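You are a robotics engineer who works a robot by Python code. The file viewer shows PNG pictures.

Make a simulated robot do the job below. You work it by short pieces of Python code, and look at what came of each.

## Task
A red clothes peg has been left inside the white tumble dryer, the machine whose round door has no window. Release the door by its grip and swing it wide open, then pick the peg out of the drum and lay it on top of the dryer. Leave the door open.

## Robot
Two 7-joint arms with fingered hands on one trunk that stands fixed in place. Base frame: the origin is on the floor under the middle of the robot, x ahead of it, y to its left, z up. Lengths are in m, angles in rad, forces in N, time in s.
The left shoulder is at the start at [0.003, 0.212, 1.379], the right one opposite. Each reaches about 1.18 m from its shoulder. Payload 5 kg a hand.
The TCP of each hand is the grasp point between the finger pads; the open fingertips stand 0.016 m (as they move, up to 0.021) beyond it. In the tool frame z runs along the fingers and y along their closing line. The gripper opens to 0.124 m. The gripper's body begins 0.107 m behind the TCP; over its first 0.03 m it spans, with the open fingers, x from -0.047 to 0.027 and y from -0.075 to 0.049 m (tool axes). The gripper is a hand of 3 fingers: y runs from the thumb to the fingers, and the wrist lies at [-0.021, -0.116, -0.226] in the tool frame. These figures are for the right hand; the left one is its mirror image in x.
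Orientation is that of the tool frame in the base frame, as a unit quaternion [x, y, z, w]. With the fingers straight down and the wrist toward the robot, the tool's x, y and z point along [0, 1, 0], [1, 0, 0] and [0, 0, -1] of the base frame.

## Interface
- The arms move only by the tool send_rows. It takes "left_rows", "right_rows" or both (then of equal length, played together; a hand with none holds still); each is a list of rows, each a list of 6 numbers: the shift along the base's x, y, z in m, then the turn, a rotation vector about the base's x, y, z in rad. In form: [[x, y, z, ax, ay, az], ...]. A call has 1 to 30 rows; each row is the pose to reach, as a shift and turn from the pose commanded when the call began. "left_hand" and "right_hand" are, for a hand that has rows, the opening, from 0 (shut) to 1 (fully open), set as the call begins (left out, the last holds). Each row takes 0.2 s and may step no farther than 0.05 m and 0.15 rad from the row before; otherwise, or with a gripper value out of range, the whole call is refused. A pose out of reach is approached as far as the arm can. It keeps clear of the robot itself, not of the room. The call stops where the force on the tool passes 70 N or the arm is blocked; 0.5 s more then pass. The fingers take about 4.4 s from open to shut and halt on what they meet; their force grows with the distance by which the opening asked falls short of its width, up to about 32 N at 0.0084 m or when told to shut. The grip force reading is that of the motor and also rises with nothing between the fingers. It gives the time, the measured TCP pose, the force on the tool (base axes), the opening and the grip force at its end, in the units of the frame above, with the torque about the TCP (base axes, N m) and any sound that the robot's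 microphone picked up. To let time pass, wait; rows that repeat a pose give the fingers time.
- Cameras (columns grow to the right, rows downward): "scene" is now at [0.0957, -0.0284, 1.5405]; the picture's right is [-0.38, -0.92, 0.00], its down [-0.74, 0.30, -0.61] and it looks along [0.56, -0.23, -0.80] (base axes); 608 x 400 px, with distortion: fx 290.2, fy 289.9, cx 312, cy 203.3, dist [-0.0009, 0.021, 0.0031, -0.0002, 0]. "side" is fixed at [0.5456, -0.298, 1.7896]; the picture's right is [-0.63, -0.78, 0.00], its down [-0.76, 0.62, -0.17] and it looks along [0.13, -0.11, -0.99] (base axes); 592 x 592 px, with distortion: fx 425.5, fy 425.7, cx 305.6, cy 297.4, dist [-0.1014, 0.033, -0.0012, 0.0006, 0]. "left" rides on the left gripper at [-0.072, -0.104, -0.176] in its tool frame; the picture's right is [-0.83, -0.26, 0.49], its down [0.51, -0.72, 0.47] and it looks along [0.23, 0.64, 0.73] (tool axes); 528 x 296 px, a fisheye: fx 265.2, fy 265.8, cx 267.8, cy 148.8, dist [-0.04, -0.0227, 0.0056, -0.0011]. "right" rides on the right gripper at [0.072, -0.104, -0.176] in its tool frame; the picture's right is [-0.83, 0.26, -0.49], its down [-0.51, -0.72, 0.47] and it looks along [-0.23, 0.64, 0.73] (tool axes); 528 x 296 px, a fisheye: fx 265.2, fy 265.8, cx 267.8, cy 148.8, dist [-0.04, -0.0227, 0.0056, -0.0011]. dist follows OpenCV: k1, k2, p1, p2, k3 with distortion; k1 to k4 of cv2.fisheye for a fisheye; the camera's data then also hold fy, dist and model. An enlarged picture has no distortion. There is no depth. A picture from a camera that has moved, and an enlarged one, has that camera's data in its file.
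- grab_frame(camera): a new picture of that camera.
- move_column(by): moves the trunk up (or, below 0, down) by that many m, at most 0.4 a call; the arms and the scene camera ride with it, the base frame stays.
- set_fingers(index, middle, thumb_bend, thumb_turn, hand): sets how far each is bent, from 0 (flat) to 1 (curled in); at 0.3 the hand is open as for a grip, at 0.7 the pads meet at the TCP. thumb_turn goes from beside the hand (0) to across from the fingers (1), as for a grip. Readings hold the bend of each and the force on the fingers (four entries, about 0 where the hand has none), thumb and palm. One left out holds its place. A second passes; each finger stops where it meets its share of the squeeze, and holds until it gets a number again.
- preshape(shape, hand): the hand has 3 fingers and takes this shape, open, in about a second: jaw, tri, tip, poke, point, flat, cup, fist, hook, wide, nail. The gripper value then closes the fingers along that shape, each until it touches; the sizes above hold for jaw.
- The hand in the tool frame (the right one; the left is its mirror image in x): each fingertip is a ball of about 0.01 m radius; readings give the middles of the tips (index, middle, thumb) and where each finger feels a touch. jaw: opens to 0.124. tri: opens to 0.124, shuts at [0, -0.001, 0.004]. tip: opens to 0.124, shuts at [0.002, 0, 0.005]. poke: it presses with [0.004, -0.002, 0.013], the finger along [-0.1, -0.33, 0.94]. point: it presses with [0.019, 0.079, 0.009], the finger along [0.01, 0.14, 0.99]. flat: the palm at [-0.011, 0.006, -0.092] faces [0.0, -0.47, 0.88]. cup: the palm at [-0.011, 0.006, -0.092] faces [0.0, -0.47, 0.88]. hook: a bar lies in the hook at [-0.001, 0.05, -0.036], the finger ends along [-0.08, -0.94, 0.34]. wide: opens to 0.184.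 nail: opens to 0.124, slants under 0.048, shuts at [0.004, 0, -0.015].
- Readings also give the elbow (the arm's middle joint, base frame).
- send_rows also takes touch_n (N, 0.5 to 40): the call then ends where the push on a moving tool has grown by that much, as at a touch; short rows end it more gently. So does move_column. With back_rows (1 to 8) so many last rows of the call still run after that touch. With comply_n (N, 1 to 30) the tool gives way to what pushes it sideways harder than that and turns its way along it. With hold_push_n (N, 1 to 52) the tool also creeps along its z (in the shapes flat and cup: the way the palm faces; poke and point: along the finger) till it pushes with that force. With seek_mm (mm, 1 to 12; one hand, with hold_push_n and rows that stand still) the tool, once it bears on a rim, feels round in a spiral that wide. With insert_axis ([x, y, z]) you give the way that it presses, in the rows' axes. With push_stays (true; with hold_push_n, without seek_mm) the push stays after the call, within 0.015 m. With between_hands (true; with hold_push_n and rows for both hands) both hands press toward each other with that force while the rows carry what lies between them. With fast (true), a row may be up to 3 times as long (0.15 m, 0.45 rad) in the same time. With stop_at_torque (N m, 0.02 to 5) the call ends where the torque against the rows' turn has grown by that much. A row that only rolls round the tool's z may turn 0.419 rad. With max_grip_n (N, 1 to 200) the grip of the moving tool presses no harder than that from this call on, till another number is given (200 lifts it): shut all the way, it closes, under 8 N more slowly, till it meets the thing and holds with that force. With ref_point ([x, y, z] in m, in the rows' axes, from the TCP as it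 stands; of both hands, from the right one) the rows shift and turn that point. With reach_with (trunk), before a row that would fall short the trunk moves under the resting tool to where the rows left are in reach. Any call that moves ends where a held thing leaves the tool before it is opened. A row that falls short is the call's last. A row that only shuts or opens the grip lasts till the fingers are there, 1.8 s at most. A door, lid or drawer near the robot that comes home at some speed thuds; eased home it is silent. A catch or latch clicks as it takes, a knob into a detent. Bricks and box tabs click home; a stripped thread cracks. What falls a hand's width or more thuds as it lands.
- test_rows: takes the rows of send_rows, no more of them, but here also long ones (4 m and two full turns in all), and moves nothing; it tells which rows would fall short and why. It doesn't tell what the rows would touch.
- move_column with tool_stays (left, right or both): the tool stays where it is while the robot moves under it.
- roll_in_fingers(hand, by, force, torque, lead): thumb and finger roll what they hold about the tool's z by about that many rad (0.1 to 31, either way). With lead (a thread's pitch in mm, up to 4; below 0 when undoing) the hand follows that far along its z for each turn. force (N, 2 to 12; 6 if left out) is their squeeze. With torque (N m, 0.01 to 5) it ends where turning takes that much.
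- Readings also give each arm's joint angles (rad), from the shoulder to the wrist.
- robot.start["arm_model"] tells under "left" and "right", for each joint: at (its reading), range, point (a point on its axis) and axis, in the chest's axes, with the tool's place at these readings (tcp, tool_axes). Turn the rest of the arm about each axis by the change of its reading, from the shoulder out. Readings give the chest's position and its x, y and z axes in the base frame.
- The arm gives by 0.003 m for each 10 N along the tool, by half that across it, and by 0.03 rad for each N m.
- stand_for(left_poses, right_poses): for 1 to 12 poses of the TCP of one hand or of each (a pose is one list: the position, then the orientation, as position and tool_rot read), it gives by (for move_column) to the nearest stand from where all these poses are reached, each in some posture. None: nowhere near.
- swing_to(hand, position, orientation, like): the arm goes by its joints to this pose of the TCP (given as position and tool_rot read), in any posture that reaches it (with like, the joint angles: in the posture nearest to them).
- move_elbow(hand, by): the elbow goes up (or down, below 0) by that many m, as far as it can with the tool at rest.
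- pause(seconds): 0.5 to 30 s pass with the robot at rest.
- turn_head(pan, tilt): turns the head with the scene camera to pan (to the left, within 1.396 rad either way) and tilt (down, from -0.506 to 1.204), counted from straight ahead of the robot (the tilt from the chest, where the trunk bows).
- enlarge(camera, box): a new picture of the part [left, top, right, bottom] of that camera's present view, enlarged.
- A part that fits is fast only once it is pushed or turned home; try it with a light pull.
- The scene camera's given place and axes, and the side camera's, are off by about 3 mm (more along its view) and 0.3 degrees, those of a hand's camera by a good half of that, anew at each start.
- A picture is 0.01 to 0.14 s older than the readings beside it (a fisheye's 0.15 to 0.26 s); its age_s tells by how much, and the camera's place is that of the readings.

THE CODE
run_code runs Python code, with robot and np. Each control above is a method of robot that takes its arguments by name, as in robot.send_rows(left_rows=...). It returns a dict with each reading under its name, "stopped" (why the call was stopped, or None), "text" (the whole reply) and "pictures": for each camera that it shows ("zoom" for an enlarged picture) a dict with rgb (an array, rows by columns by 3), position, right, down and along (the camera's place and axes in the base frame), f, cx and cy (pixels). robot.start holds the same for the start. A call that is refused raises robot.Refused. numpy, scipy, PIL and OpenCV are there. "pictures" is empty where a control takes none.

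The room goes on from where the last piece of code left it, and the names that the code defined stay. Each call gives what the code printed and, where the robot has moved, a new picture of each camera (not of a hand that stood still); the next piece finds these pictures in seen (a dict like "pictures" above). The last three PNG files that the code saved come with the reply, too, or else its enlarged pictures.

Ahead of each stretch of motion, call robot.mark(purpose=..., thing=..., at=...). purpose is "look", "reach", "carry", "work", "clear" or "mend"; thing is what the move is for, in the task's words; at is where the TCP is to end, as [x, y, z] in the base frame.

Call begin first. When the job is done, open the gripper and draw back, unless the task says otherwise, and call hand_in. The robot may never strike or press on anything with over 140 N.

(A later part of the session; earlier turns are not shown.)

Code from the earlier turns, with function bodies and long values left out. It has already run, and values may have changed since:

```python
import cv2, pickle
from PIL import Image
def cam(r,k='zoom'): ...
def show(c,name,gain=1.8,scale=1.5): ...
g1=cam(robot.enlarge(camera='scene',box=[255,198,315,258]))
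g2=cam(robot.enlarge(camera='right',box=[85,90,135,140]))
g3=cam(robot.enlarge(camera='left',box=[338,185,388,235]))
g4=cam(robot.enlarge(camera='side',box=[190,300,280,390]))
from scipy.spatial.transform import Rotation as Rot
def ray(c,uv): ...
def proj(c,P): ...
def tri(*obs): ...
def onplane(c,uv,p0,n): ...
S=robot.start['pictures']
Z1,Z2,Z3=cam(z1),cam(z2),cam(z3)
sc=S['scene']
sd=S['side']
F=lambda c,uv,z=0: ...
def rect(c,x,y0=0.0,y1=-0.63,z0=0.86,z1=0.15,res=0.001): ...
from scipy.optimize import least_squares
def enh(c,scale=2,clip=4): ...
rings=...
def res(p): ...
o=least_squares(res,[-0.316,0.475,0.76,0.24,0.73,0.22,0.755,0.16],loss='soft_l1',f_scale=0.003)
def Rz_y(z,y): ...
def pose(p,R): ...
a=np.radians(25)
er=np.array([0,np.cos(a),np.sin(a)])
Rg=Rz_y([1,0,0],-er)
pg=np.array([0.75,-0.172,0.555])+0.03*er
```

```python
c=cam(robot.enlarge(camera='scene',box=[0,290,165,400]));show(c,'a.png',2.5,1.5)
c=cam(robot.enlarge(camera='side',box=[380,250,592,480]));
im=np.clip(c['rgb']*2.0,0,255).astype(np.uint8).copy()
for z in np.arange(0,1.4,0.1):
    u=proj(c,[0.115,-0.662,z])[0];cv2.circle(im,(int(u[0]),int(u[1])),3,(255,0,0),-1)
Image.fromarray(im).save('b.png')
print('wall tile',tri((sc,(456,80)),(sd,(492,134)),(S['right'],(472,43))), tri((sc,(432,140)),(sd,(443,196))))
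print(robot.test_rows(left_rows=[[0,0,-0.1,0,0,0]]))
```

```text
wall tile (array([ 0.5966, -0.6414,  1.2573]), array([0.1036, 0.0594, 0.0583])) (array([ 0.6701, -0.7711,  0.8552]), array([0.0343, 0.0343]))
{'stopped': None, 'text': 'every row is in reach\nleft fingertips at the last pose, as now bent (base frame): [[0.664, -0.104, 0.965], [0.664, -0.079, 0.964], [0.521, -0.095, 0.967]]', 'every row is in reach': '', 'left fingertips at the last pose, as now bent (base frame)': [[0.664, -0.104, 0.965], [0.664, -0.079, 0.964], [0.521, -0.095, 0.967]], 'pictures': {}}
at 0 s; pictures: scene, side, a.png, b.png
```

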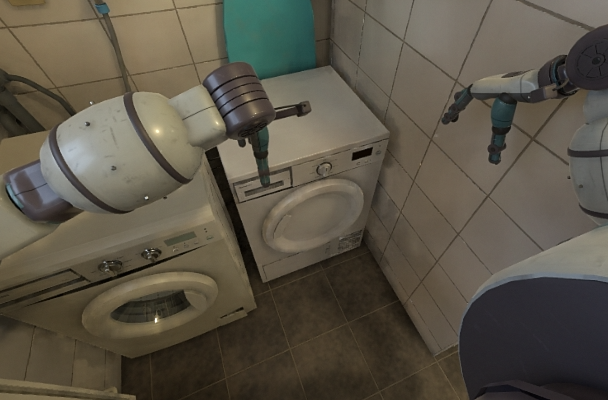

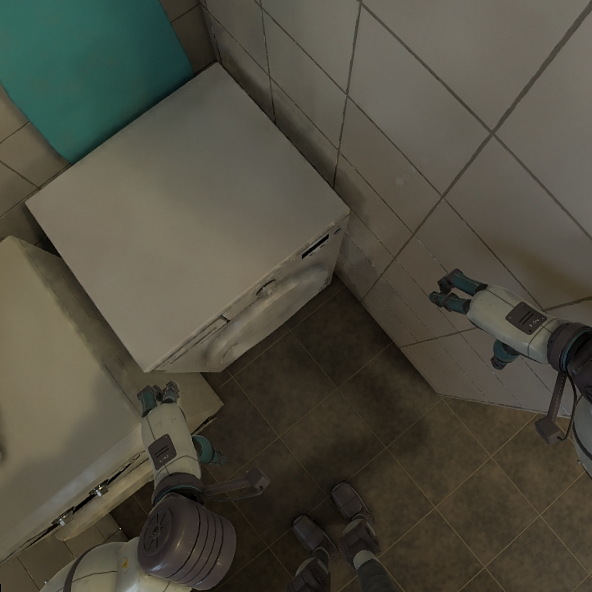

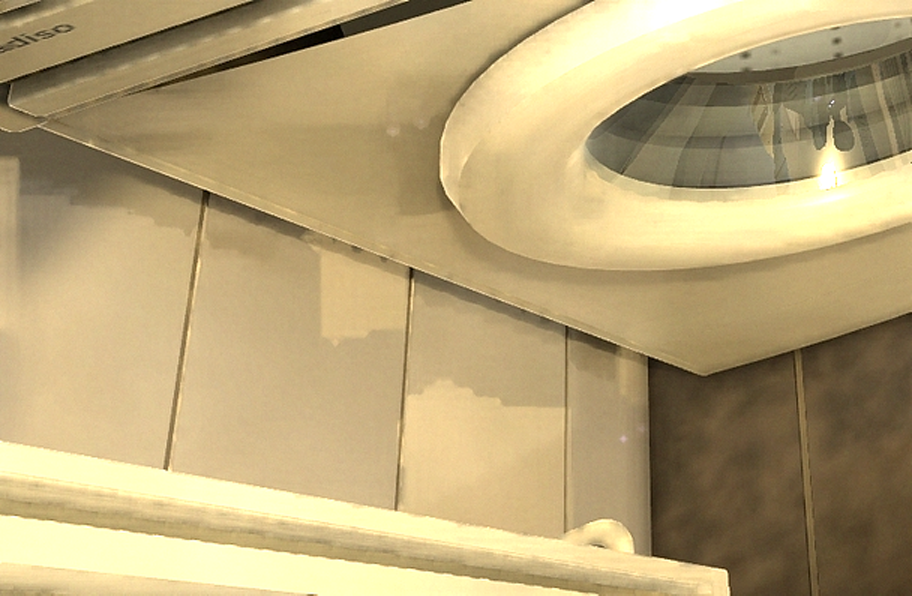

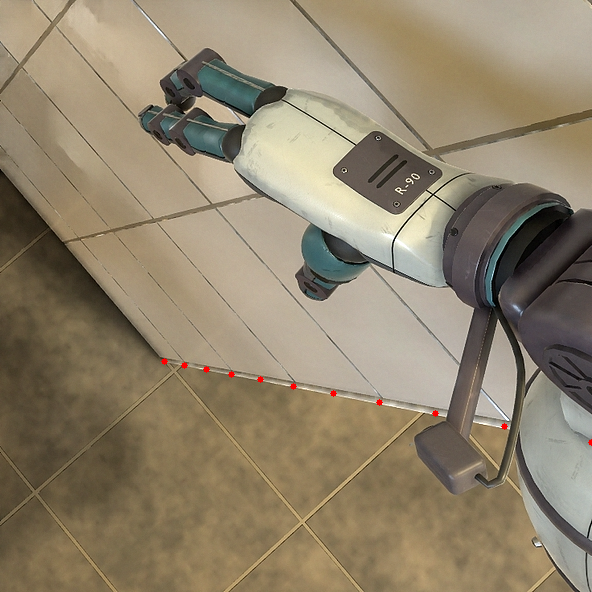

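```python
AM=robot.start['arm_model']
last=robot.start
def chest(r=None):
    r=r or last
    return np.array(r['chest position']),np.array(r['chest axes']).T
def fk(h,q,ch):
    m=AM[h];R=np.eye(3);t=np.zeros(3);pts=[];axs=[]
    for i in range(7):
        p=np.array(m['point'][i]);a=np.array(m['axis'][i]);a=a/np.linalg.norm(a)
        pts.append(R@p+t);axs.append(R@a)
        Ri=cv2.Rodrigues(a*(q[i]-m['at'][i]))[0]
        t=R@(p-Ri@p)+t;R=R@Ri
    P=R@np.array(m['tcp'])+t;Rt=R@np.array(m['tool_axes']).T
    c,C=ch
    return C@P+c,C@Rt,np.array(pts)@C.T+c,np.array(axs)@C.T
def ik(h,q,P,R,ch,it=30):
    q=np.array(q,float);rg=np.array(AM[h]['range'])
    for _ in range(it):
        p,Rm,pts,axs=fk(h,q,ch)
        e=np.r_[P-p,0.3*(R*Rot.from_matrix(Rm).inv()).as_rotvec()]
        if np.linalg.norm(e)<3e-4:break
        J=np.vstack([np.cross(axs,p-pts).T,0.3*axs.T])
        dq=J.T@np.linalg.solve(J@J.T+1e-4*np.eye(6),e)
        q=np.clip(q+dq*min(1,0.3/np.abs(dq).max()),rg[:,0],rg[:,1])
    return q,np.linalg.norm(e)
for h in ['left','right']:
    p,Rm,pts,_=fk(h,last[h+'_joint angles'],chest());print(h,p,'\n',pts, Rm.T@(pts[5]-p),Rm.T@(pts[6]-p),Rm.T@_[6])
cmd={h:(np.array(last[h+'_position']),Rot.from_quat(last[h+'_tool_rot'])) for h in ['left','right']}
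def line(a,b,n,ease=True):
    rv=(b[1]*a[1].inv()).as_rotvec();out=[]
    for i in range(1,n+1):
        s=i/n
        if ease: s=0.5*s+0.5*(s*s*(3-2*s))
        out.append((a[0]+(np.array(b[0])-a[0])*s,Rot.from_rotvec(rv*s)*a[1]))
    return out
def rows(h,path):
    p0,R0=cmd[h]
    return [[float(v) for v in np.r_[p-p0,(R*R0.inv()).as_rotvec()]] for p,R in path]
def sim(h,path,q=None,ch=None,every=3):
    q=last[h+'_joint angles'] if q is None else q;ch=ch or chest()
    for i,(p,R) in enumerate(path):
        q,e=ik(h,q,p,R,ch)
        if i%every==every-1 or i==len(path)-1:
            pts=fk(h,q,ch)[2];print(i,'err %.3f'%e,'q',q.round(2),'elbow',pts[3].round(3),'wrist',pts[5].round(3))
    return q
a=np.radians(24.5);er=np.array([0,np.cos(a),np.sin(a)]);et=np.array([0,-np.sin(a),np.cos(a)])
Rg=Rz_y([1,0,0],-er)
pl=line(cmd['left'],(np.array([0.63,-0.155,0.563+0.27]),Rg),18)
sim('left',pl)
pr=line(cmd['right'],(np.array([0.50,-0.44,1.15]),cmd['right'][1]),18)
sim('right',pr,every=6)
print(robot.test_rows(left_rows=rows('left',pl),right_rows=rows('right',pr))['text'])
H=np.array([0.75,-0.55,0])
def swing(pR,th,Hh=None):
    Hh=H if Hh is None else Hh
    Q=Rot.from_rotvec([0,0,np.radians(th)]);return (Hh+Q.apply(pR[0]-Hh),Q*pR[1])
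G=(np.array([0.72,-0.155,0.563]),Rg)
for t in [0,20,30,40,50,60]: print(t,robot.stand_for(left_poses=[pose(*swing(G,t))])['text'])
```

```text
left [ 0.5927 -0.0965  1.07  ] 
 [[ 0.0025  0.127   1.38  ]
 [ 0.0025  0.2108  1.38  ]
 [ 0.1249  0.2641  1.3272]
 [ 0.4257  0.356   1.2068]
 [ 0.4652  0.2172  1.2278]
 [ 0.4767 -0.0752  1.2954]
 [ 0.5098 -0.0752  1.2515]] [ 0.0213 -0.1158 -0.2255] [ 0.0213 -0.0827 -0.1815] [ 0.0001 -0.6018 -0.7986]
right [ 0.4284 -0.5461  1.1199] 
 [[ 0.0025 -0.1289  1.38  ]
 [ 0.0025 -0.2126  1.38  ]
 [-0.0144 -0.314   1.2798]
 [-0.0239 -0.5669  1.0575]
 [ 0.0938 -0.5876  1.1409]
 [ 0.3127 -0.5674  1.3455]
 [ 0.3458 -0.5675  1.3016]] [-0.0214 -0.1158 -0.2255] [-0.0214 -0.0827 -0.1816] [-0.      0.6019  0.7986]
2 err 0.000 q [ 1.32  0.35 -1.47  1.98  0.47 -1.68  1.26] elbow [0.435 0.343 1.219] wrist [ 0.458 -0.098  1.254]
5 err 0.000 q [ 1.38  0.3  -1.69  1.96  0.28 -1.61  1.07] elbow [0.446 0.32  1.232] wrist [ 0.43  -0.12   1.185]
8 err 0.000 q [ 1.42  0.24 -1.94  1.9   0.05 -1.51  0.88] elbow [0.456 0.291 1.244] wrist [ 0.403 -0.124  1.097]
11 err 0.000 q [ 1.46  0.16 -2.19  1.82 -0.17 -1.4   0.72] elbow [0.462 0.257 1.251] wrist [ 0.39  -0.107  1.009]
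14 err 0.000 q [ 1.48  0.08 -2.38  1.72 -0.34 -1.29  0.59] elbow [0.465 0.226 1.254] wrist [ 0.394 -0.08   0.941]
17 err 0.000 q [ 1.48  0.03 -2.51  1.64 -0.46 -1.22  0.52] elbow [0.465 0.203 1.253] wrist [ 0.404 -0.058  0.901]
5 err 0.000 q [ 0.02  0.82  0.6   2.25  0.98 -1.68  0.16] elbow [ 0.    -0.576  1.066] wrist [ 0.335 -0.535  1.354]
11 err 0.000 q [ 0.13  0.86  0.44  2.26  0.94 -1.69  0.28] elbow [ 0.038 -0.586  1.08 ] wrist [ 0.363 -0.492  1.367]
17 err 0.000 q [ 0.23  0.88  0.31  2.27  0.92 -1.71  0.36] elbow [ 0.071 -0.589  1.09 ] wrist [ 0.384 -0.461  1.376]
every row is in reach
left fingertips at the last pose, as now bent (base frame): [[0.634, -0.216, 0.795], [0.635, -0.226, 0.817], [0.632, -0.089, 0.862]]
right fingertips at the last pose, as now bent (base frame): [[0.571, -0.43, 1.146], [0.572, -0.455, 1.145], [0.428, -0.439, 1.148]]
0 by: -0.2
20 by: -0.2
30 by: -0.2
40 by: -0.3
50 by: -0.4
60 by: None
at 0 s; pictures: scene, side
```

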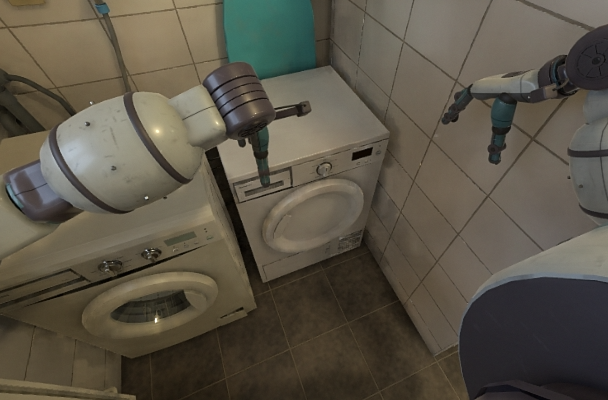

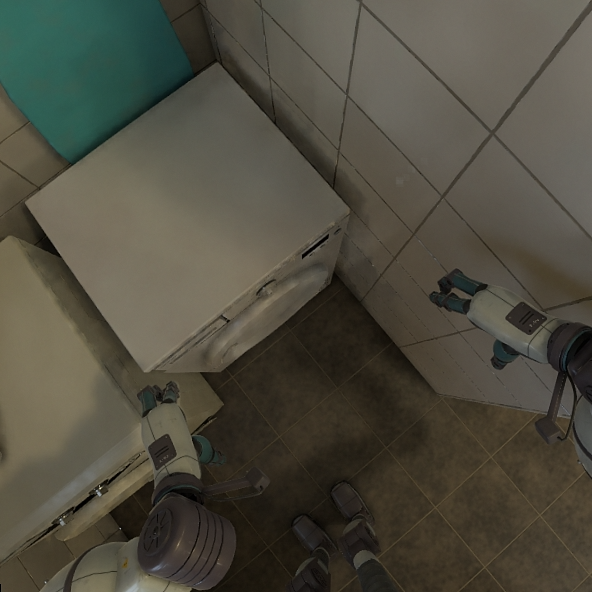

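```python
def rep(r,hs=('left','right')):
    global last
    last=r
    print('t',r['time'],'stopped',r['stopped'],'chest',r['chest position'],r['chest axes'][0],r['trunk travel left (down, up)'])
    for h in hs:
        print(h,{k[len(h)+1:]:v for k,v in r.items() if k.startswith(h)})
    known=set(robot.start.keys())
    ex={k:v for k,v in r.items() if k not in known and not k.startswith(('left','right'))}
    if ex: print(ex)
def sync(*hs):
    for h in hs: cmd[h]=(np.array(last[h+'_position']),Rot.from_quat(last[h+'_tool_rot']))
robot.mark(purpose='reach',thing='the grip of the dryer door',at=[0.72,-0.155,0.563])
rep(robot.move_elbow(hand='right',by=-0.06),['right'])
if last['stopped'] is None and last['right_elbow'][1]>-0.55:
    rep(robot.move_column(by=-0.3))
sync('left','right')
```

```text
t 1.3 stopped None chest [-0.0176, -0.0011, 1.3823] [0.9931, 0.0001, -0.1169] [-0.563, 0.0]
right {'position': [0.4293, -0.5456, 1.119], 'tool_rot': [0.707, 0.707, 0.0, 0.001], 'force': [-0.6, -0.7, 0.0], 'wrist_torque': [-0.01, -0.01, 0.0], 'width': 0.1237, 'finger_force': 0.1, 'shape': 'jaw', 'bend': [0.3, 0.3, 0.3, 0.97], 'finger forces': [0.1, 0.1, 0.0, 0.0, 0.1, 0.1], 'fingertips': [[0.0095, 0.0709, 0.0032], [-0.0158, 0.0723, 0.0045], [0.0002, -0.0721, 0.002]], 'joint angles': [0.175, 0.579, 0.717, 2.225, 0.848, -1.906, -0.108], 'elbow': [0.0508, -0.4927, 0.9937]}
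t 5.6 stopped None chest [0.0848, -0.0001, 1.0863] [0.8011, 0.0, -0.5985] [-0.263, 0.3]
left {'position': [0.5926, -0.0958, 0.7684], 'tool_rot': [0.708, 0.706, 0.0, 0.0], 'force': [-0.8, -0.9, 0.2], 'wrist_torque': [0.01, -0.01, 0.0], 'width': 0.1233, 'finger_force': 0.1, 'shape': 'jaw', 'bend': [0.3, 0.3, 0.3, 0.97], 'finger forces': [0.0, 0.0, 0.0, 0.1, 0.1, 0.1], 'fingertips': [[-0.0089, 0.0708, 0.004], [0.0158, 0.0709, 0.0049], [-0.0001, -0.0727, 0.0016]], 'joint angles': [1.538, 0.298, -1.138, 2.21, 0.391, -2.011, 1.304], 'elbow': [0.4743, 0.3195, 0.7973]}
right {'position': [0.4294, -0.5457, 0.8205], 'tool_rot': [0.707, 0.707, 0.0, -0.002], 'force': [0.5, -0.1, 0.8], 'wrist_torque': [0.05, 0.01, -0.02], 'width': 0.1237, 'finger_force': 0.1, 'shape': 'jaw', 'bend': [0.3, 0.3, 0.3, 0.97], 'finger forces': [0.0, 0.0, 0.0, 0.1, 0.0, 0.1], 'fingertips': [[0.0095, 0.0709, 0.0032], [-0.0158, 0.0723, 0.0045], [0.0002, -0.0721, 0.002]], 'joint angles': [0.155, 0.749, 0.997, 2.368, 1.166, -1.623, 0.059], 'elbow': [-0.0337, -0.5585, 0.7732]}
at 6 s; pictures: scene, right, left, side
```

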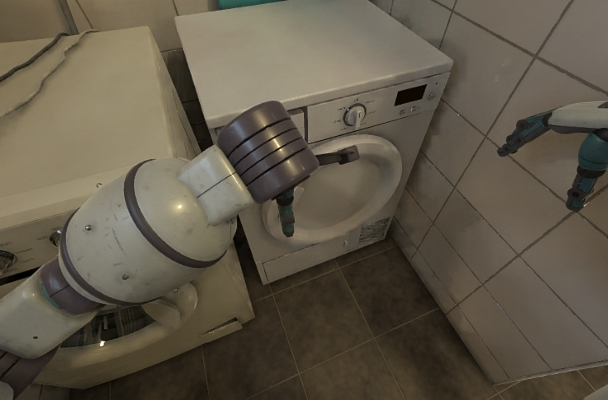

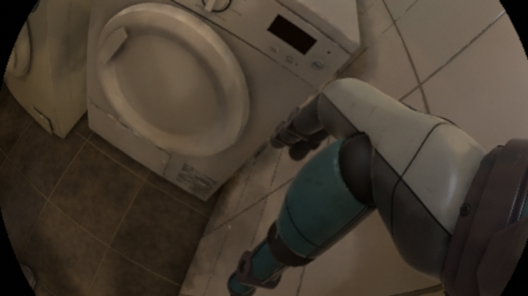

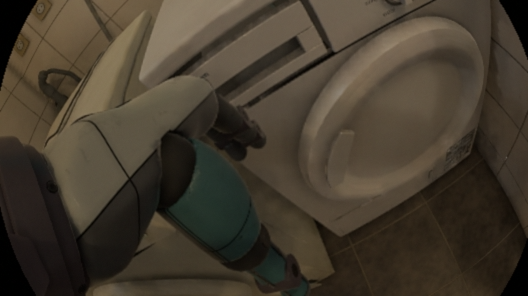

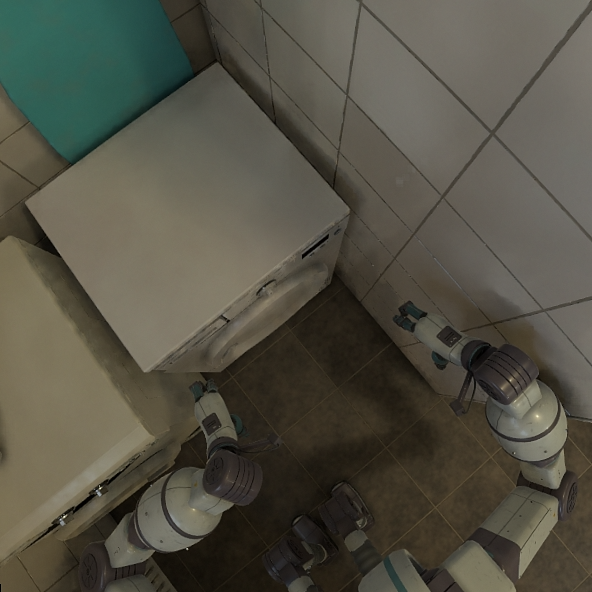

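```python
S2=dict(seen)
h1=cam(robot.enlarge(camera='left',box=[295,115,385,205]))
h2=cam(robot.enlarge(camera='right',box=[85,10,150,75]))
h3=cam(robot.enlarge(camera='scene',box=[250,120,420,260]))
show(h1,'a.png',2.0,2);show(h2,'b.png',2.0,2);Image.fromarray(enh(h3)).save('c.png')
```

```text
at 6 s; pictures: a.png, b.png, c.png
```

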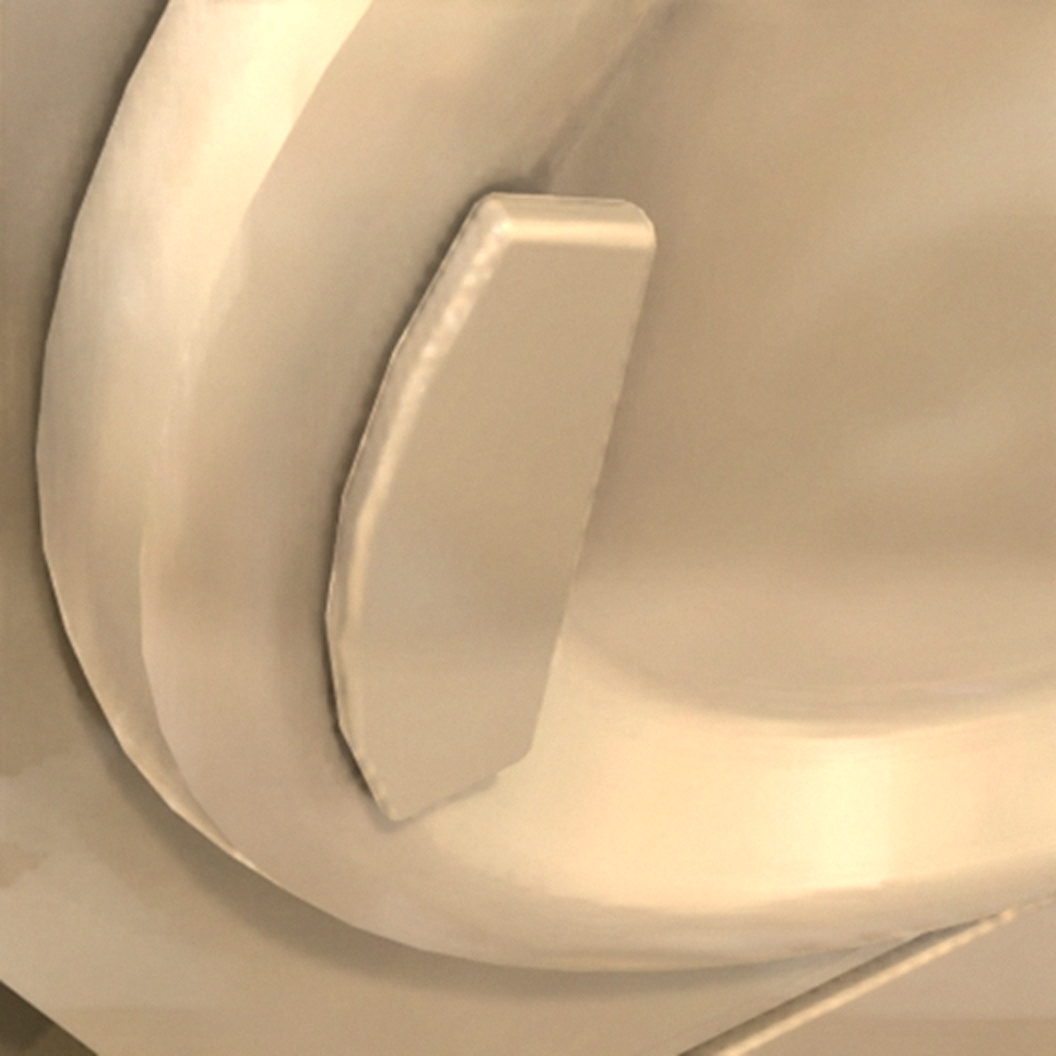

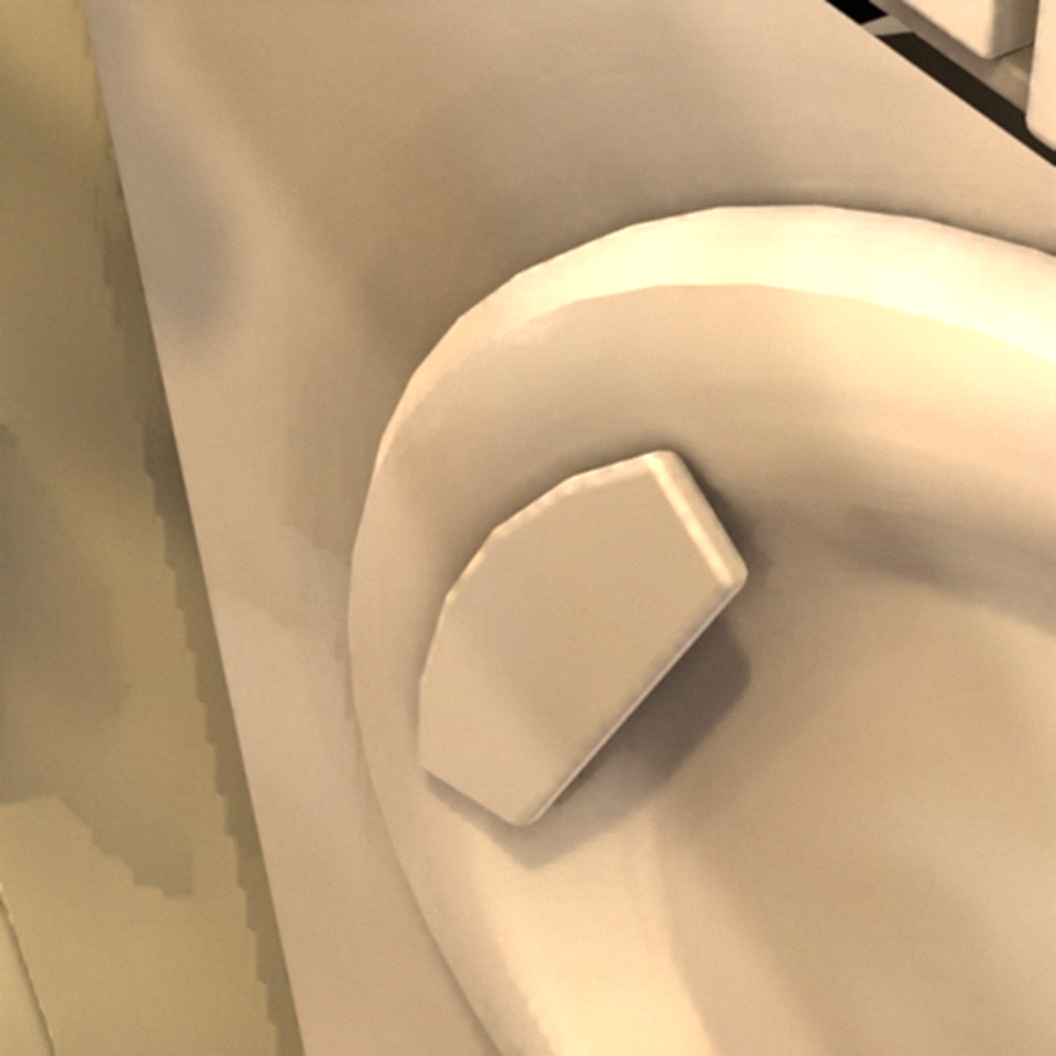

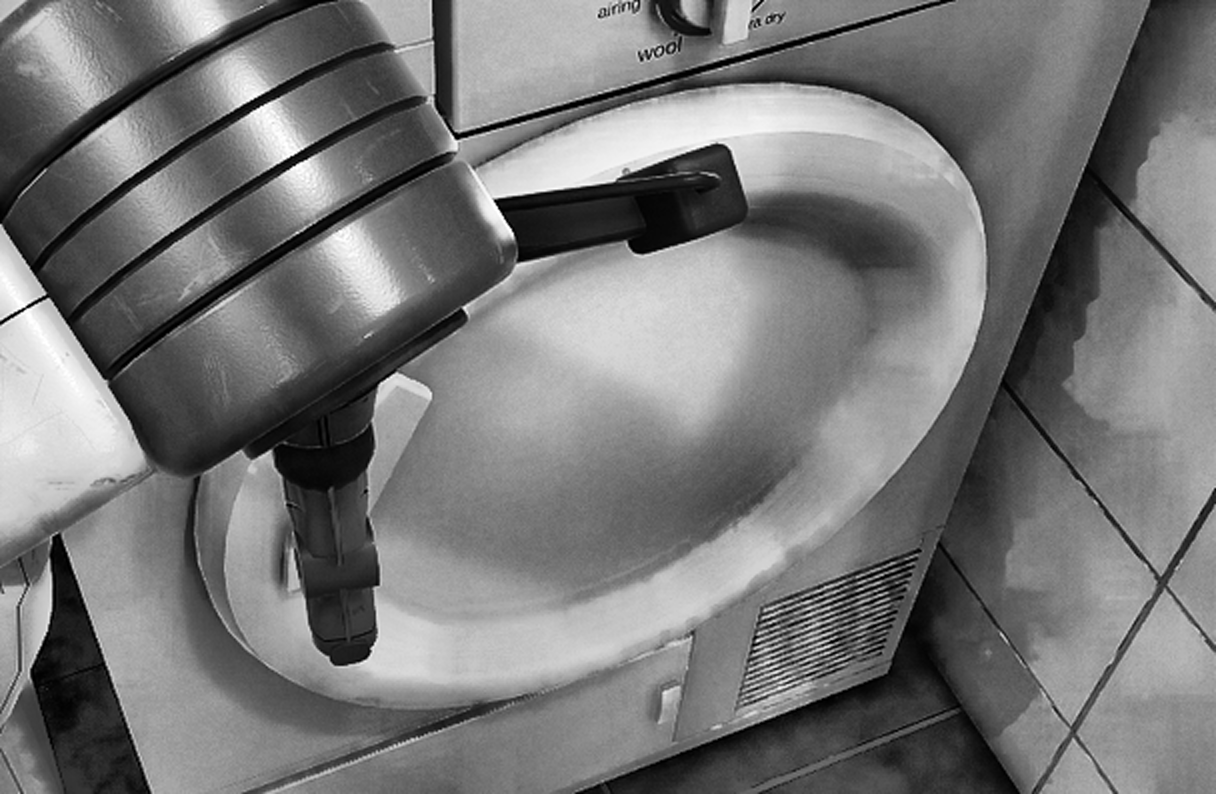

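```python
hf=lambda uv:np.array(uv)/2-0.25
TI=tri((h1,hf((652,243))),(h2,hf((733,588))),(h3,hf((431,397))));print('top inner',TI)
TO=tri((h1,hf((503,235))),(h2,hf((650,464))),(h3,hf((393,380))));print('top outer',TO)
BI=tri((h1,hf((528,757))),(h2,hf((521,826))));print('bot inner',BI)
BO=tri((h1,hf((397,820))),(h2,hf((423,768))),(h3,hf((289,592))));print('bot outer',BO)
print('top outer back',tri((h1,hf((490,193))),(h2,hf((670,451)))))
print('mid outer',tri((h1,hf((368,510))),(h2,hf((498,535)))))
rings['outer']+=[(h1,[(38,460),(47,340),(80,210),(165,2),(45,550)]),(h2,[(520,273),(620,230),(720,208),(820,206),(930,220)]),(h3,[(195,520),(560,132),(700,92),(800,84),(900,112)])]
rings['ridge']+=[(h1,[(143,650),(142,560),(160,460),(195,345),(250,210),(370,2)]),(h2,[(570,303),(660,286),(750,285),(850,298),(960,325)]),(h3,[(227,560),(240,630),(780,131),(860,141),(940,185)])]
rings['inner']+=[(h1,[(570,645),(650,695),(750,720),(900,722),(1050,685),(560,160),(650,20)]),(h2,[(660,830),(675,950),(710,1050)]),(h3,[(400,608),(480,618),(600,590),(720,530),(868,320),(850,262),(780,233),(520,285)])]
o=least_squares(res,o.x,loss='soft_l1',f_scale=0.002);print(o.x,np.std(o.fun))
C0=np.array([0,o.x[0],o.x[1]])
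d=(TI[0]-BI[0]+TO[0]-BO[0]);print('tilt',np.degrees(np.arctan2(-d[1],d[2])))
for P in [TI,TO,BI,BO]: print((P[0]-C0)@er,(P[0]-C0)@et)
for uv in [(368,510),(410,380),(345,640)]:
    P=onplane(h1,hf(uv),TO[0],[1,0,0]);print(P,(P-C0)@er,(P-C0)@et)
```

```text
top inner (array([ 0.7214, -0.1992,  0.6078]), array([0.0026, 0.0014, 0.0013]))
top outer (array([ 0.7209, -0.1812,  0.6281]), array([0.0024, 0.0006, 0.0019]))
bot inner (array([ 0.7188, -0.1427,  0.4908]), array([0.0025, 0.0025]))
bot outer (array([ 0.72  , -0.1165,  0.4904]), array([0.0021, 0.0017, 0.0006]))
top outer back (array([ 0.7246, -0.1829,  0.6307]), array([0.001, 0.001]))
mid outer (array([ 0.7197, -0.1445,  0.5831]), array([0.001, 0.001]))
[-0.3154  0.489   0.7561  0.2348  0.7336  0.2235  0.7473  0.16  ] 0.005225197910507729
tilt 25.443128812751475
0.15500931850265615 0.05997726839698579
0.17983510648595866 0.07096031214017595
0.15792424041275757 -0.0699126200907142
0.18156227460804208 -0.08113476345556175
[ 0.7209 -0.144   0.5795] 0.19355565525243007 0.011328042388957791
[ 0.7209 -0.1599  0.6045] 0.1894190091274892 0.04068859913977253
[ 0.7209 -0.1286  0.5487] 0.19475103117731352 -0.023094309668515955
at 6 s; pictures: none, as the robot has not moved
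```

```python
a=np.radians(25.3);er=np.array([0,np.cos(a),np.sin(a)]);et=np.array([0,-np.sin(a),np.cos(a)]);ex=np.array([1.,0,0])
IM=(TI[0]+BI[0])/2;IM[0]=0.72
tl=np.radians(12)
Rg=Rz_y(ex*np.cos(tl)+er*np.sin(tl),-er)
mid=IM+0.020*er+0.0065*ex
G=(mid-0.0105*Rg.apply([0,0,1]),Rg);print(IM,G[0])
pre=(G[0]-0.035*ex,Rg)
print((Rg*cmd['left'][1].inv()).magnitude())
pl=line(cmd['left'],pre,22)
pl=[(p-ex*0.035*np.sin(np.pi*(i+1)/22),R) for i,(p,R) in enumerate(pl)]
q=sim('left',pl)
print(robot.test_rows(left_rows=rows('left',pl))['text'])
ar=[G]+[swing(G,t) for t in range(5,41,5)]
sim('left',ar,q,every=2)
print(robot.test_rows(left_rows=rows('left',pl[1::2]+ar))['text'])
```

```text
[ 0.72   -0.171   0.5493] [ 0.7162 -0.1548  0.5569]
2.282200741993319
2 err 0.000 q [ 1.59  0.29 -1.28  2.2   0.31 -2.    1.21] elbow [0.488 0.315 0.811] wrist [ 0.455 -0.098  0.966]
5 err 0.000 q [ 1.67  0.26 -1.48  2.16  0.2  -1.98  1.08] elbow [0.507 0.301 0.835] wrist [ 0.429 -0.127  0.92 ]
8 err 0.000 q [ 1.76  0.21 -1.71  2.1   0.08 -1.93  0.92] elbow [0.525 0.279 0.861] wrist [ 0.406 -0.148  0.856]
11 err 0.000 q [ 1.83  0.15 -1.94  2.02 -0.04 -1.85  0.76] elbow [0.54  0.25  0.885] wrist [ 0.392 -0.155  0.783]
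14 err 0.000 q [ 1.89  0.08 -2.15  1.92 -0.14 -1.75  0.61] elbow [0.55  0.22  0.906] wrist [ 0.392 -0.146  0.712]
17 err 0.000 q [ 1.94  0.02 -2.32  1.82 -0.23 -1.65  0.49] elbow [0.555 0.193 0.92 ] wrist [ 0.406 -0.127  0.653]
20 err 0.000 q [ 1.96 -0.03 -2.44  1.74 -0.29 -1.55  0.41] elbow [0.557 0.174 0.93 ] wrist [ 0.429 -0.109  0.614]
21 err 0.000 q [ 1.97 -0.04 -2.47  1.71 -0.3  -1.53  0.39] elbow [0.557 0.17  0.932] wrist [ 0.437 -0.104  0.605]
every row is in reach
left fingertips at the last pose, as now bent (base frame): [[0.701, -0.213, 0.52], [0.702, -0.223, 0.543], [0.669, -0.09, 0.587]]
1 err 0.000 q [ 1.94 -0.06 -2.43  1.68 -0.24 -1.57  0.37] elbow [0.552 0.158 0.92 ] wrist [ 0.434 -0.13   0.605]
3 err 0.000 q [ 1.83 -0.14 -2.36  1.66 -0.14 -1.8   0.31] elbow [0.528 0.118 0.877] wrist [ 0.366 -0.191  0.605]
5 err 0.000 q [ 1.72 -0.25 -2.29  1.58 -0.06 -2.    0.27] elbow [0.491 0.068 0.836] wrist [ 0.309 -0.263  0.605]
7 err 0.051 q [ 1.54 -0.34 -2.18  1.42 -0.12 -2.01  0.18] elbow [0.433 0.023 0.784] wrist [ 0.264 -0.345  0.605]
8 err 0.052 q [ 1.32 -0.34 -1.98  1.3  -0.44 -2.01 -0.03] elbow [0.367 0.022 0.723] wrist [ 0.248 -0.388  0.605]
every row is in reach
left fingertips at the last pose, as now bent (base frame): [[0.523, -0.301, 0.52], [0.53, -0.309, 0.543], [0.42, -0.228, 0.587]]
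at 6 s; pictures: scene, side
```

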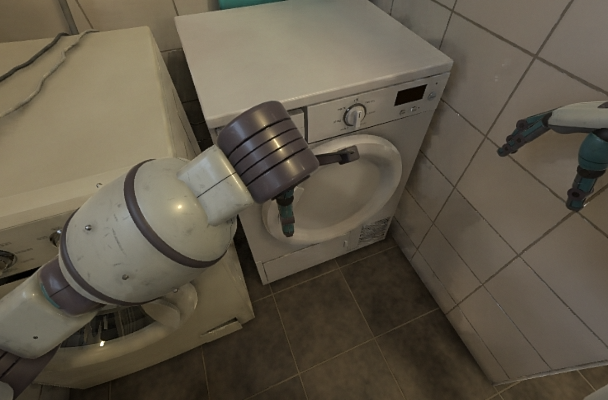

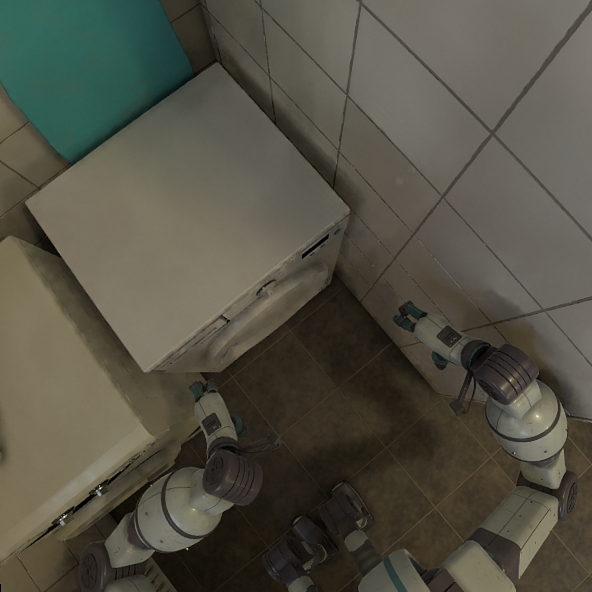

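```python
def go(left=None,right=None,**kw):
    a={}
    if left is not None:a['left_rows']=rows('left',left)
    if right is not None:a['right_rows']=rows('right',right)
    r=robot.send_rows(**a,**kw)
    hs=[h for h,p in (('left',left),('right',right)) if p is not None]
    rep(r,hs)
    for h,p in (('left',left),('right',right)):
        if p is None: continue
        m=np.array(r[h+'_position']);e=m-p[-1][0];ea=(Rot.from_quat(r[h+'_tool_rot'])*p[-1][1].inv()).as_rotvec()
        print(h,'off',e,ea)
        if r['stopped'] or 'comply_n' in kw or 'hold_push_n' in kw or np.linalg.norm(e)>0.006 or np.linalg.norm(ea)>0.04: sync(h)
        else: cmd[h]=p[-1]
    return r
robot.mark(purpose='reach',thing='the grip of the dryer door',at=list(map(float,G[0])))
r=go(left=pl,left_hand=0.47)
```

```text
t 10.3 stopped None chest [0.0853, -0.0001, 1.0866] [0.8017, 0.0002, -0.5977] [-0.263, 0.3]
left {'position': [0.6824, -0.154, 0.5585], 'tool_rot': [0.67, -0.079, 0.703, -0.225], 'force': [0.6, -0.6, -1.2], 'wrist_torque': [0.01, 0.01, -0.02], 'width': 0.0597, 'finger_force': 0.1, 'shape': 'jaw', 'bend': [0.51, 0.51, 0.51, 1.0], 'finger forces': [0.1, 0.1, 0.0, 0.0, 0.1, 0.0], 'fingertips': [[-0.0076, 0.0382, 0.0045], [0.0153, 0.0388, 0.005], [0.0005, -0.04, 0.0023]], 'joint angles': [1.642, 0.223, -2.04, 1.707, -0.611, -1.328, -0.005], 'elbow': [0.4902, 0.2845, 0.8083], "joints allow a turn about the tool's z of": [2.269, -2.967]}
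left off [0.0012 0.0008 0.0016] [-0.0057 -0.002   0.002 ]
at 10 s; pictures: scene, left, side
```

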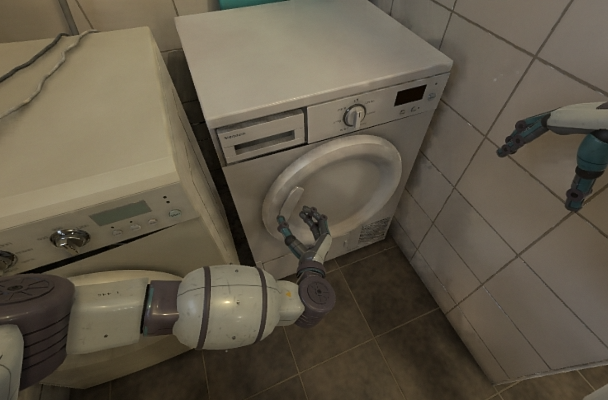

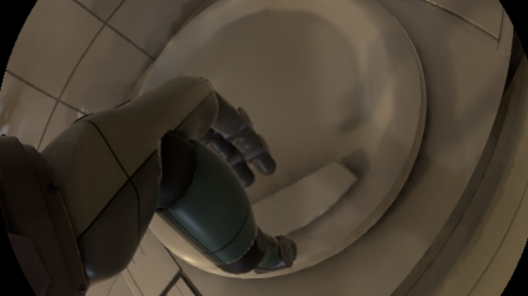

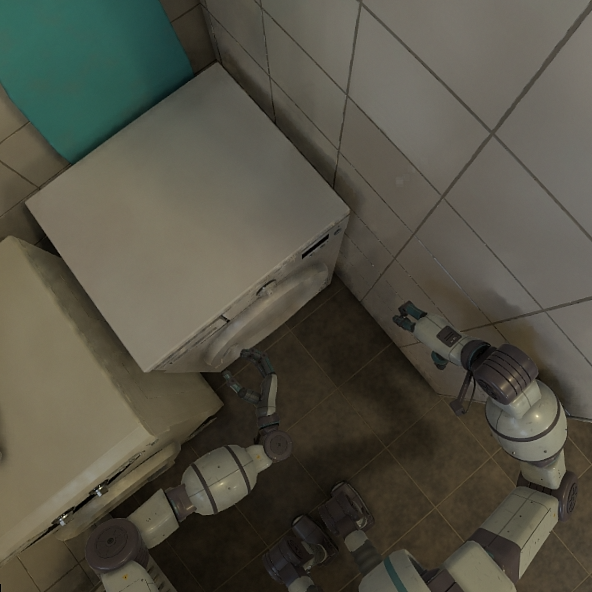

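```python
def tips(h,r=None):
    r=r or last
    return np.array(r[h+'_position'])+Rot.from_quat(r[h+'_tool_rot']).apply(np.array(r[h+'_fingertips']))
def over(c,name,sets,gain=2.2,scale=2):
    im=np.clip(c['rgb']*float(gain),0,255).astype(np.uint8)
    im=cv2.resize(im,None,fx=scale,fy=scale,interpolation=cv2.INTER_CUBIC)
    for P,col in sets:
        for u in proj(c,np.array(P)): cv2.circle(im,(int((u[0]+.5)*scale),int((u[1]+.5)*scale)),3,col,-1)
    Image.fromarray(im).save(name)
PL=[TI[0],TO[0],BI[0],BO[0]]
k1=cam(robot.enlarge(camera='left',box=[220,110,400,290]))
k2=cam(robot.enlarge(camera='scene',box=[255,175,345,265]))
k3=cam(robot.enlarge(camera='side',box=[195,320,295,420]))
T=tips('left');print(T)
for c,n in [(k1,'a.png'),(k2,'b.png'),(k3,'c.png')]: over(c,n,[(PL,(255,0,0)),(T,(0,255,0)),(T+0.039*ex,(0,0,255))])
```

```text
[[ 0.6948 -0.1838  0.5363]
 [ 0.6954 -0.1939  0.5568]
 [ 0.6762 -0.1183  0.5757]]
at 10 s; pictures: a.png, b.png, c.png
```

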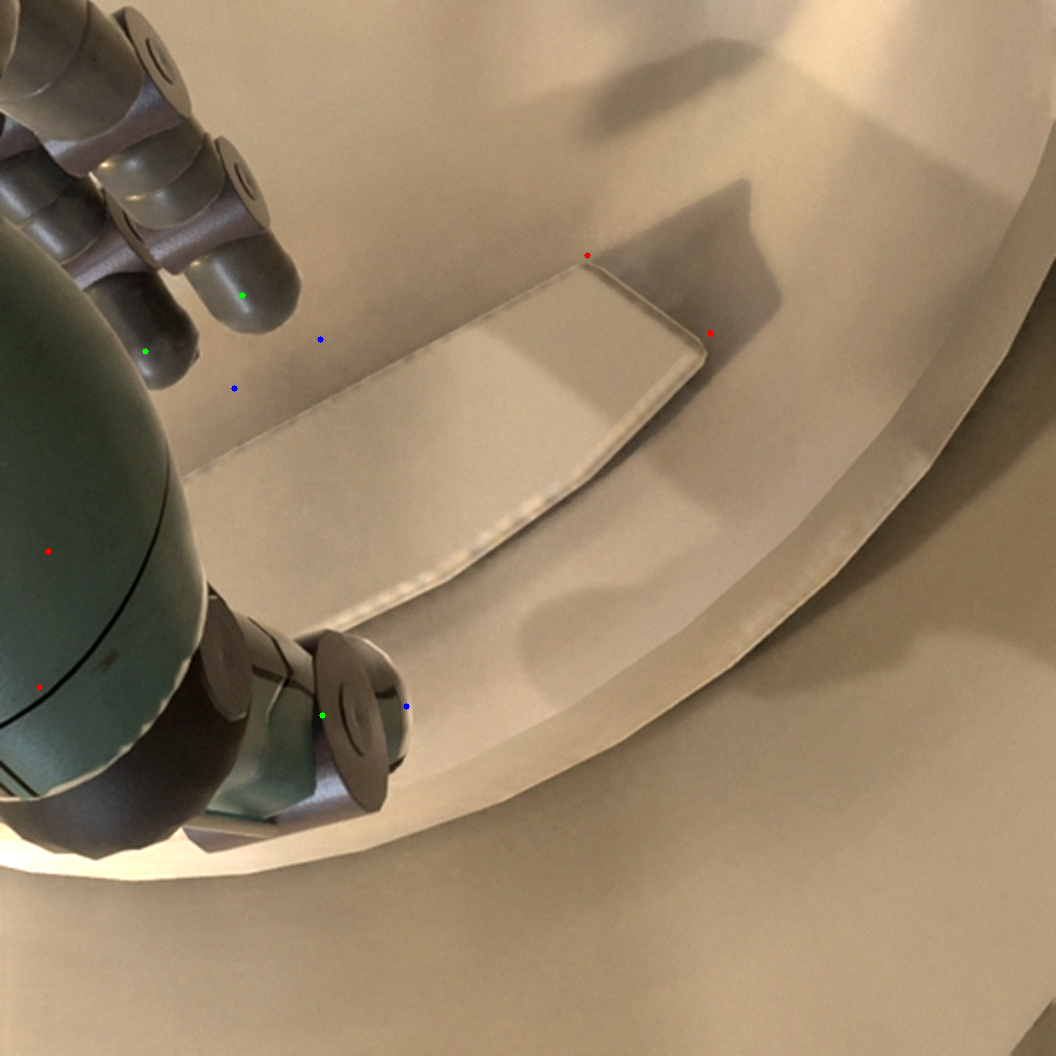

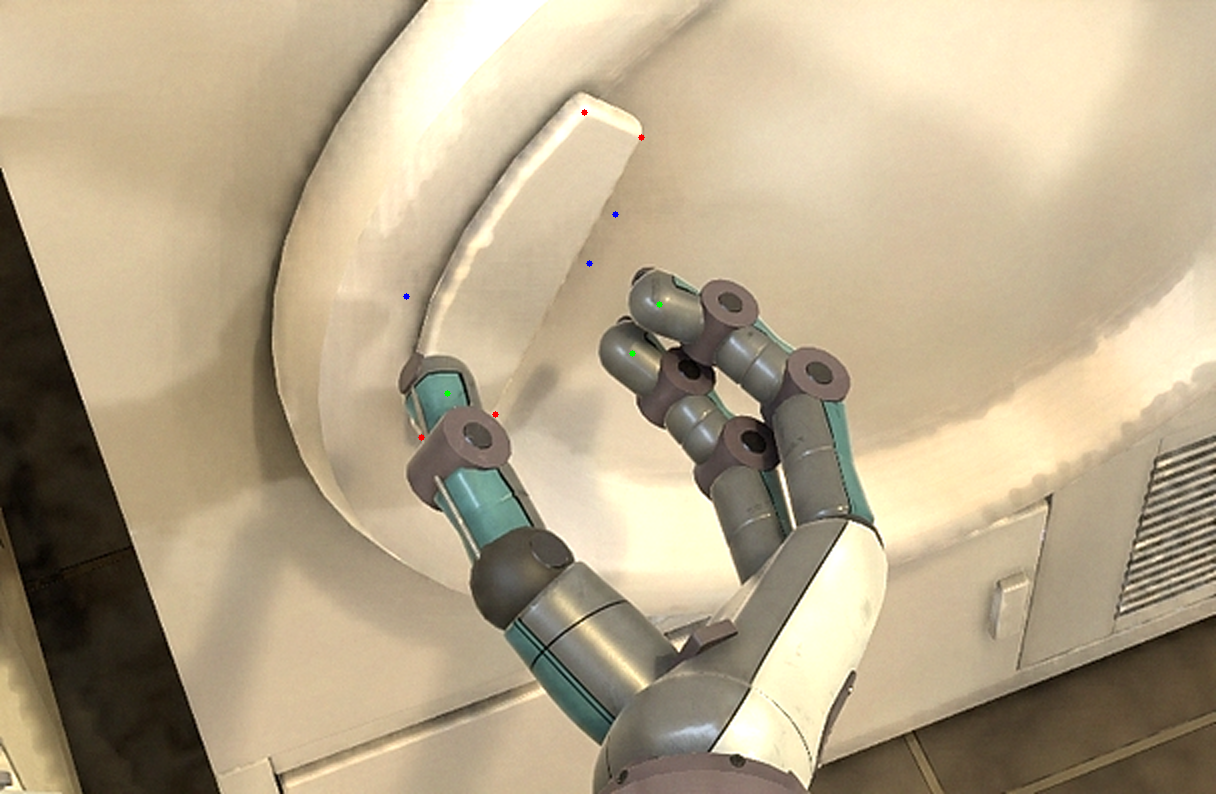

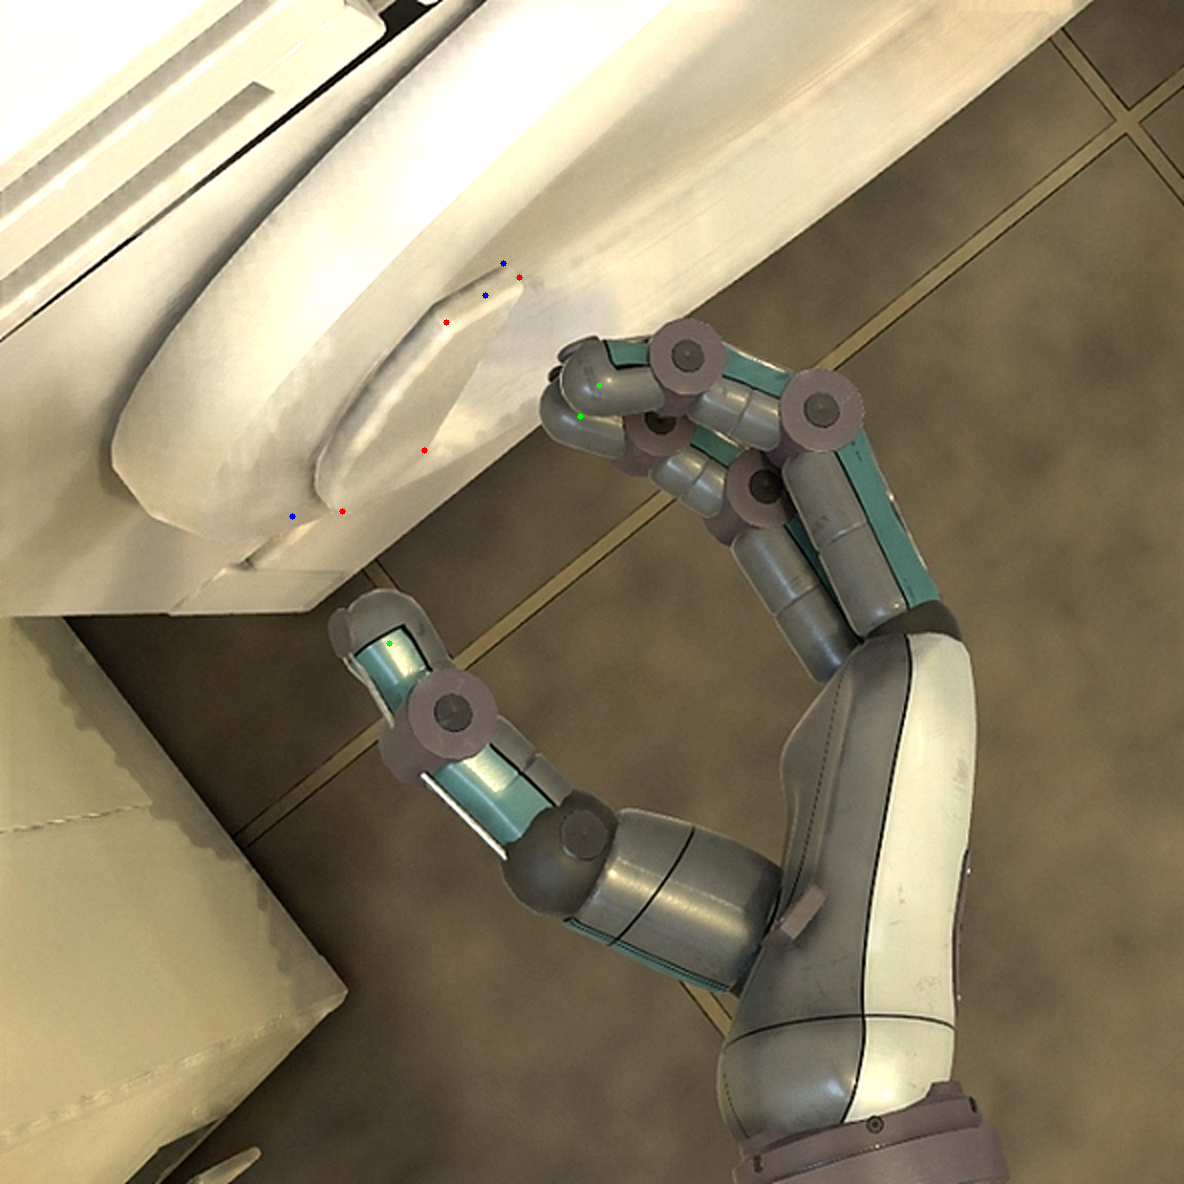

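```python
p0=cmd['left'][0]
path=[(p0+ex*d+er*0.0005,Rg) for d in [0.01,0.02,0.028,0.033,0.036,0.039,0.042,0.045,0.048,0.050]]
r=go(left=path,touch_n=3)
print(tips('left'));print(r['text'])
```

```text
t 12.9 stopped stopped in row 8 (left hand): the force on the tool changed by as much as was asked; the commanded pose now lies on the row's line, as far along as the tool got chest [0.086, -0.0005, 1.0873] [0.8014, 0.0, -0.5981] [-0.263, 0.301]
left {'position': [0.7198, -0.1538, 0.5566], 'tool_rot': [0.671, -0.08, 0.702, -0.225], 'force': [-1.9, 0.0, 0.1], 'wrist_torque': [-0.01, 0.01, -0.01], 'width': 0.0587, 'finger_force': 0.0, 'shape': 'jaw', 'bend': [0.51, 0.51, 0.51, 1.0], 'finger forces': [0.8, 0.0, 0.0, 0.1, 0.0, 0.0], 'fingertips': [[-0.0076, 0.0382, 0.0045], [0.0153, 0.0388, 0.005], [0.0004, -0.0397, 0.0038]], 'touch': [[-0.0136, 0.0416, 0.0162], None, None], 'joint angles': [1.669, 0.222, -2.021, 1.649, -0.59, -1.258, 0.017], 'elbow': [0.4966, 0.2844, 0.8148], "joints allow a turn about the tool's z of": [2.269, -2.793]}
{'stopped in row 8 (left hand)': "the force on the tool changed by as much as was asked; the commanded pose now lies on the row's line, as far along as the tool got"}
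left off [-0.0114  0.0006 -0.0005] [-0.0046  0.0012  0.0013]
[[ 0.7322 -0.1836  0.5343]
 [ 0.7328 -0.1937  0.5548]
 [ 0.7152 -0.1181  0.5737]]
time: 12.9
left_position: [0.7198, -0.1538, 0.5566]
left_tool_rot: [0.671, -0.08, 0.702, -0.225]
left_force: [-1.9, 0.0, 0.1]
left_wrist_torque: [-0.01, 0.01, -0.01]
left_width: 0.0587
left_finger_force: 0.0
left_shape: jaw
left_bend: [0.51, 0.51, 0.51, 1.0]
left_finger forces: [0.8, 0.0, 0.0, 0.1, 0.0, 0.0]
left_fingertips: [[-0.0076, 0.0382, 0.0045], [0.0153, 0.0388, 0.005], [0.0004, -0.0397, 0.0038]]
left_touch: [[-0.0136, 0.0416, 0.0162], -, -]
left_joint angles: [1.669, 0.222, -2.021, 1.649, -0.59, -1.258, 0.017]
left_elbow: [0.4966, 0.2844, 0.8148]
right_position: [0.4287, -0.5453, 0.8192]
right_tool_rot: [0.707, 0.707, 0.0, -0.002]
right_force: [0.5, 0.2, 0.3]
right_wrist_torque: [-0.01, 0.0, 0.01]
right_width: 0.1237
right_finger_force: 0.1
right_shape: jaw
right_bend: [0.3, 0.3, 0.3, 0.97]
right_finger forces: [0.0, 0.0, 0.1, 0.1, 0.0, 0.0]
right_fingertips: [[0.0095, 0.0709, 0.0032], [-0.0158, 0.0723, 0.0045], [0.0002, -0.0721, 0.002]]
right_joint angles: [0.155, 0.747, 0.995, 2.368, 1.164, -1.623, 0.058]
right_elbow: [-0.0334, -0.5602, 0.7738]
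left joints allow a turn about the tool's z of: [2.269, -2.793]
trunk travel left (down, up): [-0.263, 0.301]
chest position: [0.086, -0.0005, 1.0873]
chest axes: [[0.8014, 0.0, -0.5981], [0.0, 1.0, 0.0], [0.5981, 0.0, 0.8014]]
head pan, tilt: [-0.393, 0.92]
stopped in row 8 (left hand): the force on the tool changed by as much as was asked; the commanded pose now lies on the row's line, as far along as the tool got
at 13 s; pictures: scene, left, side
```

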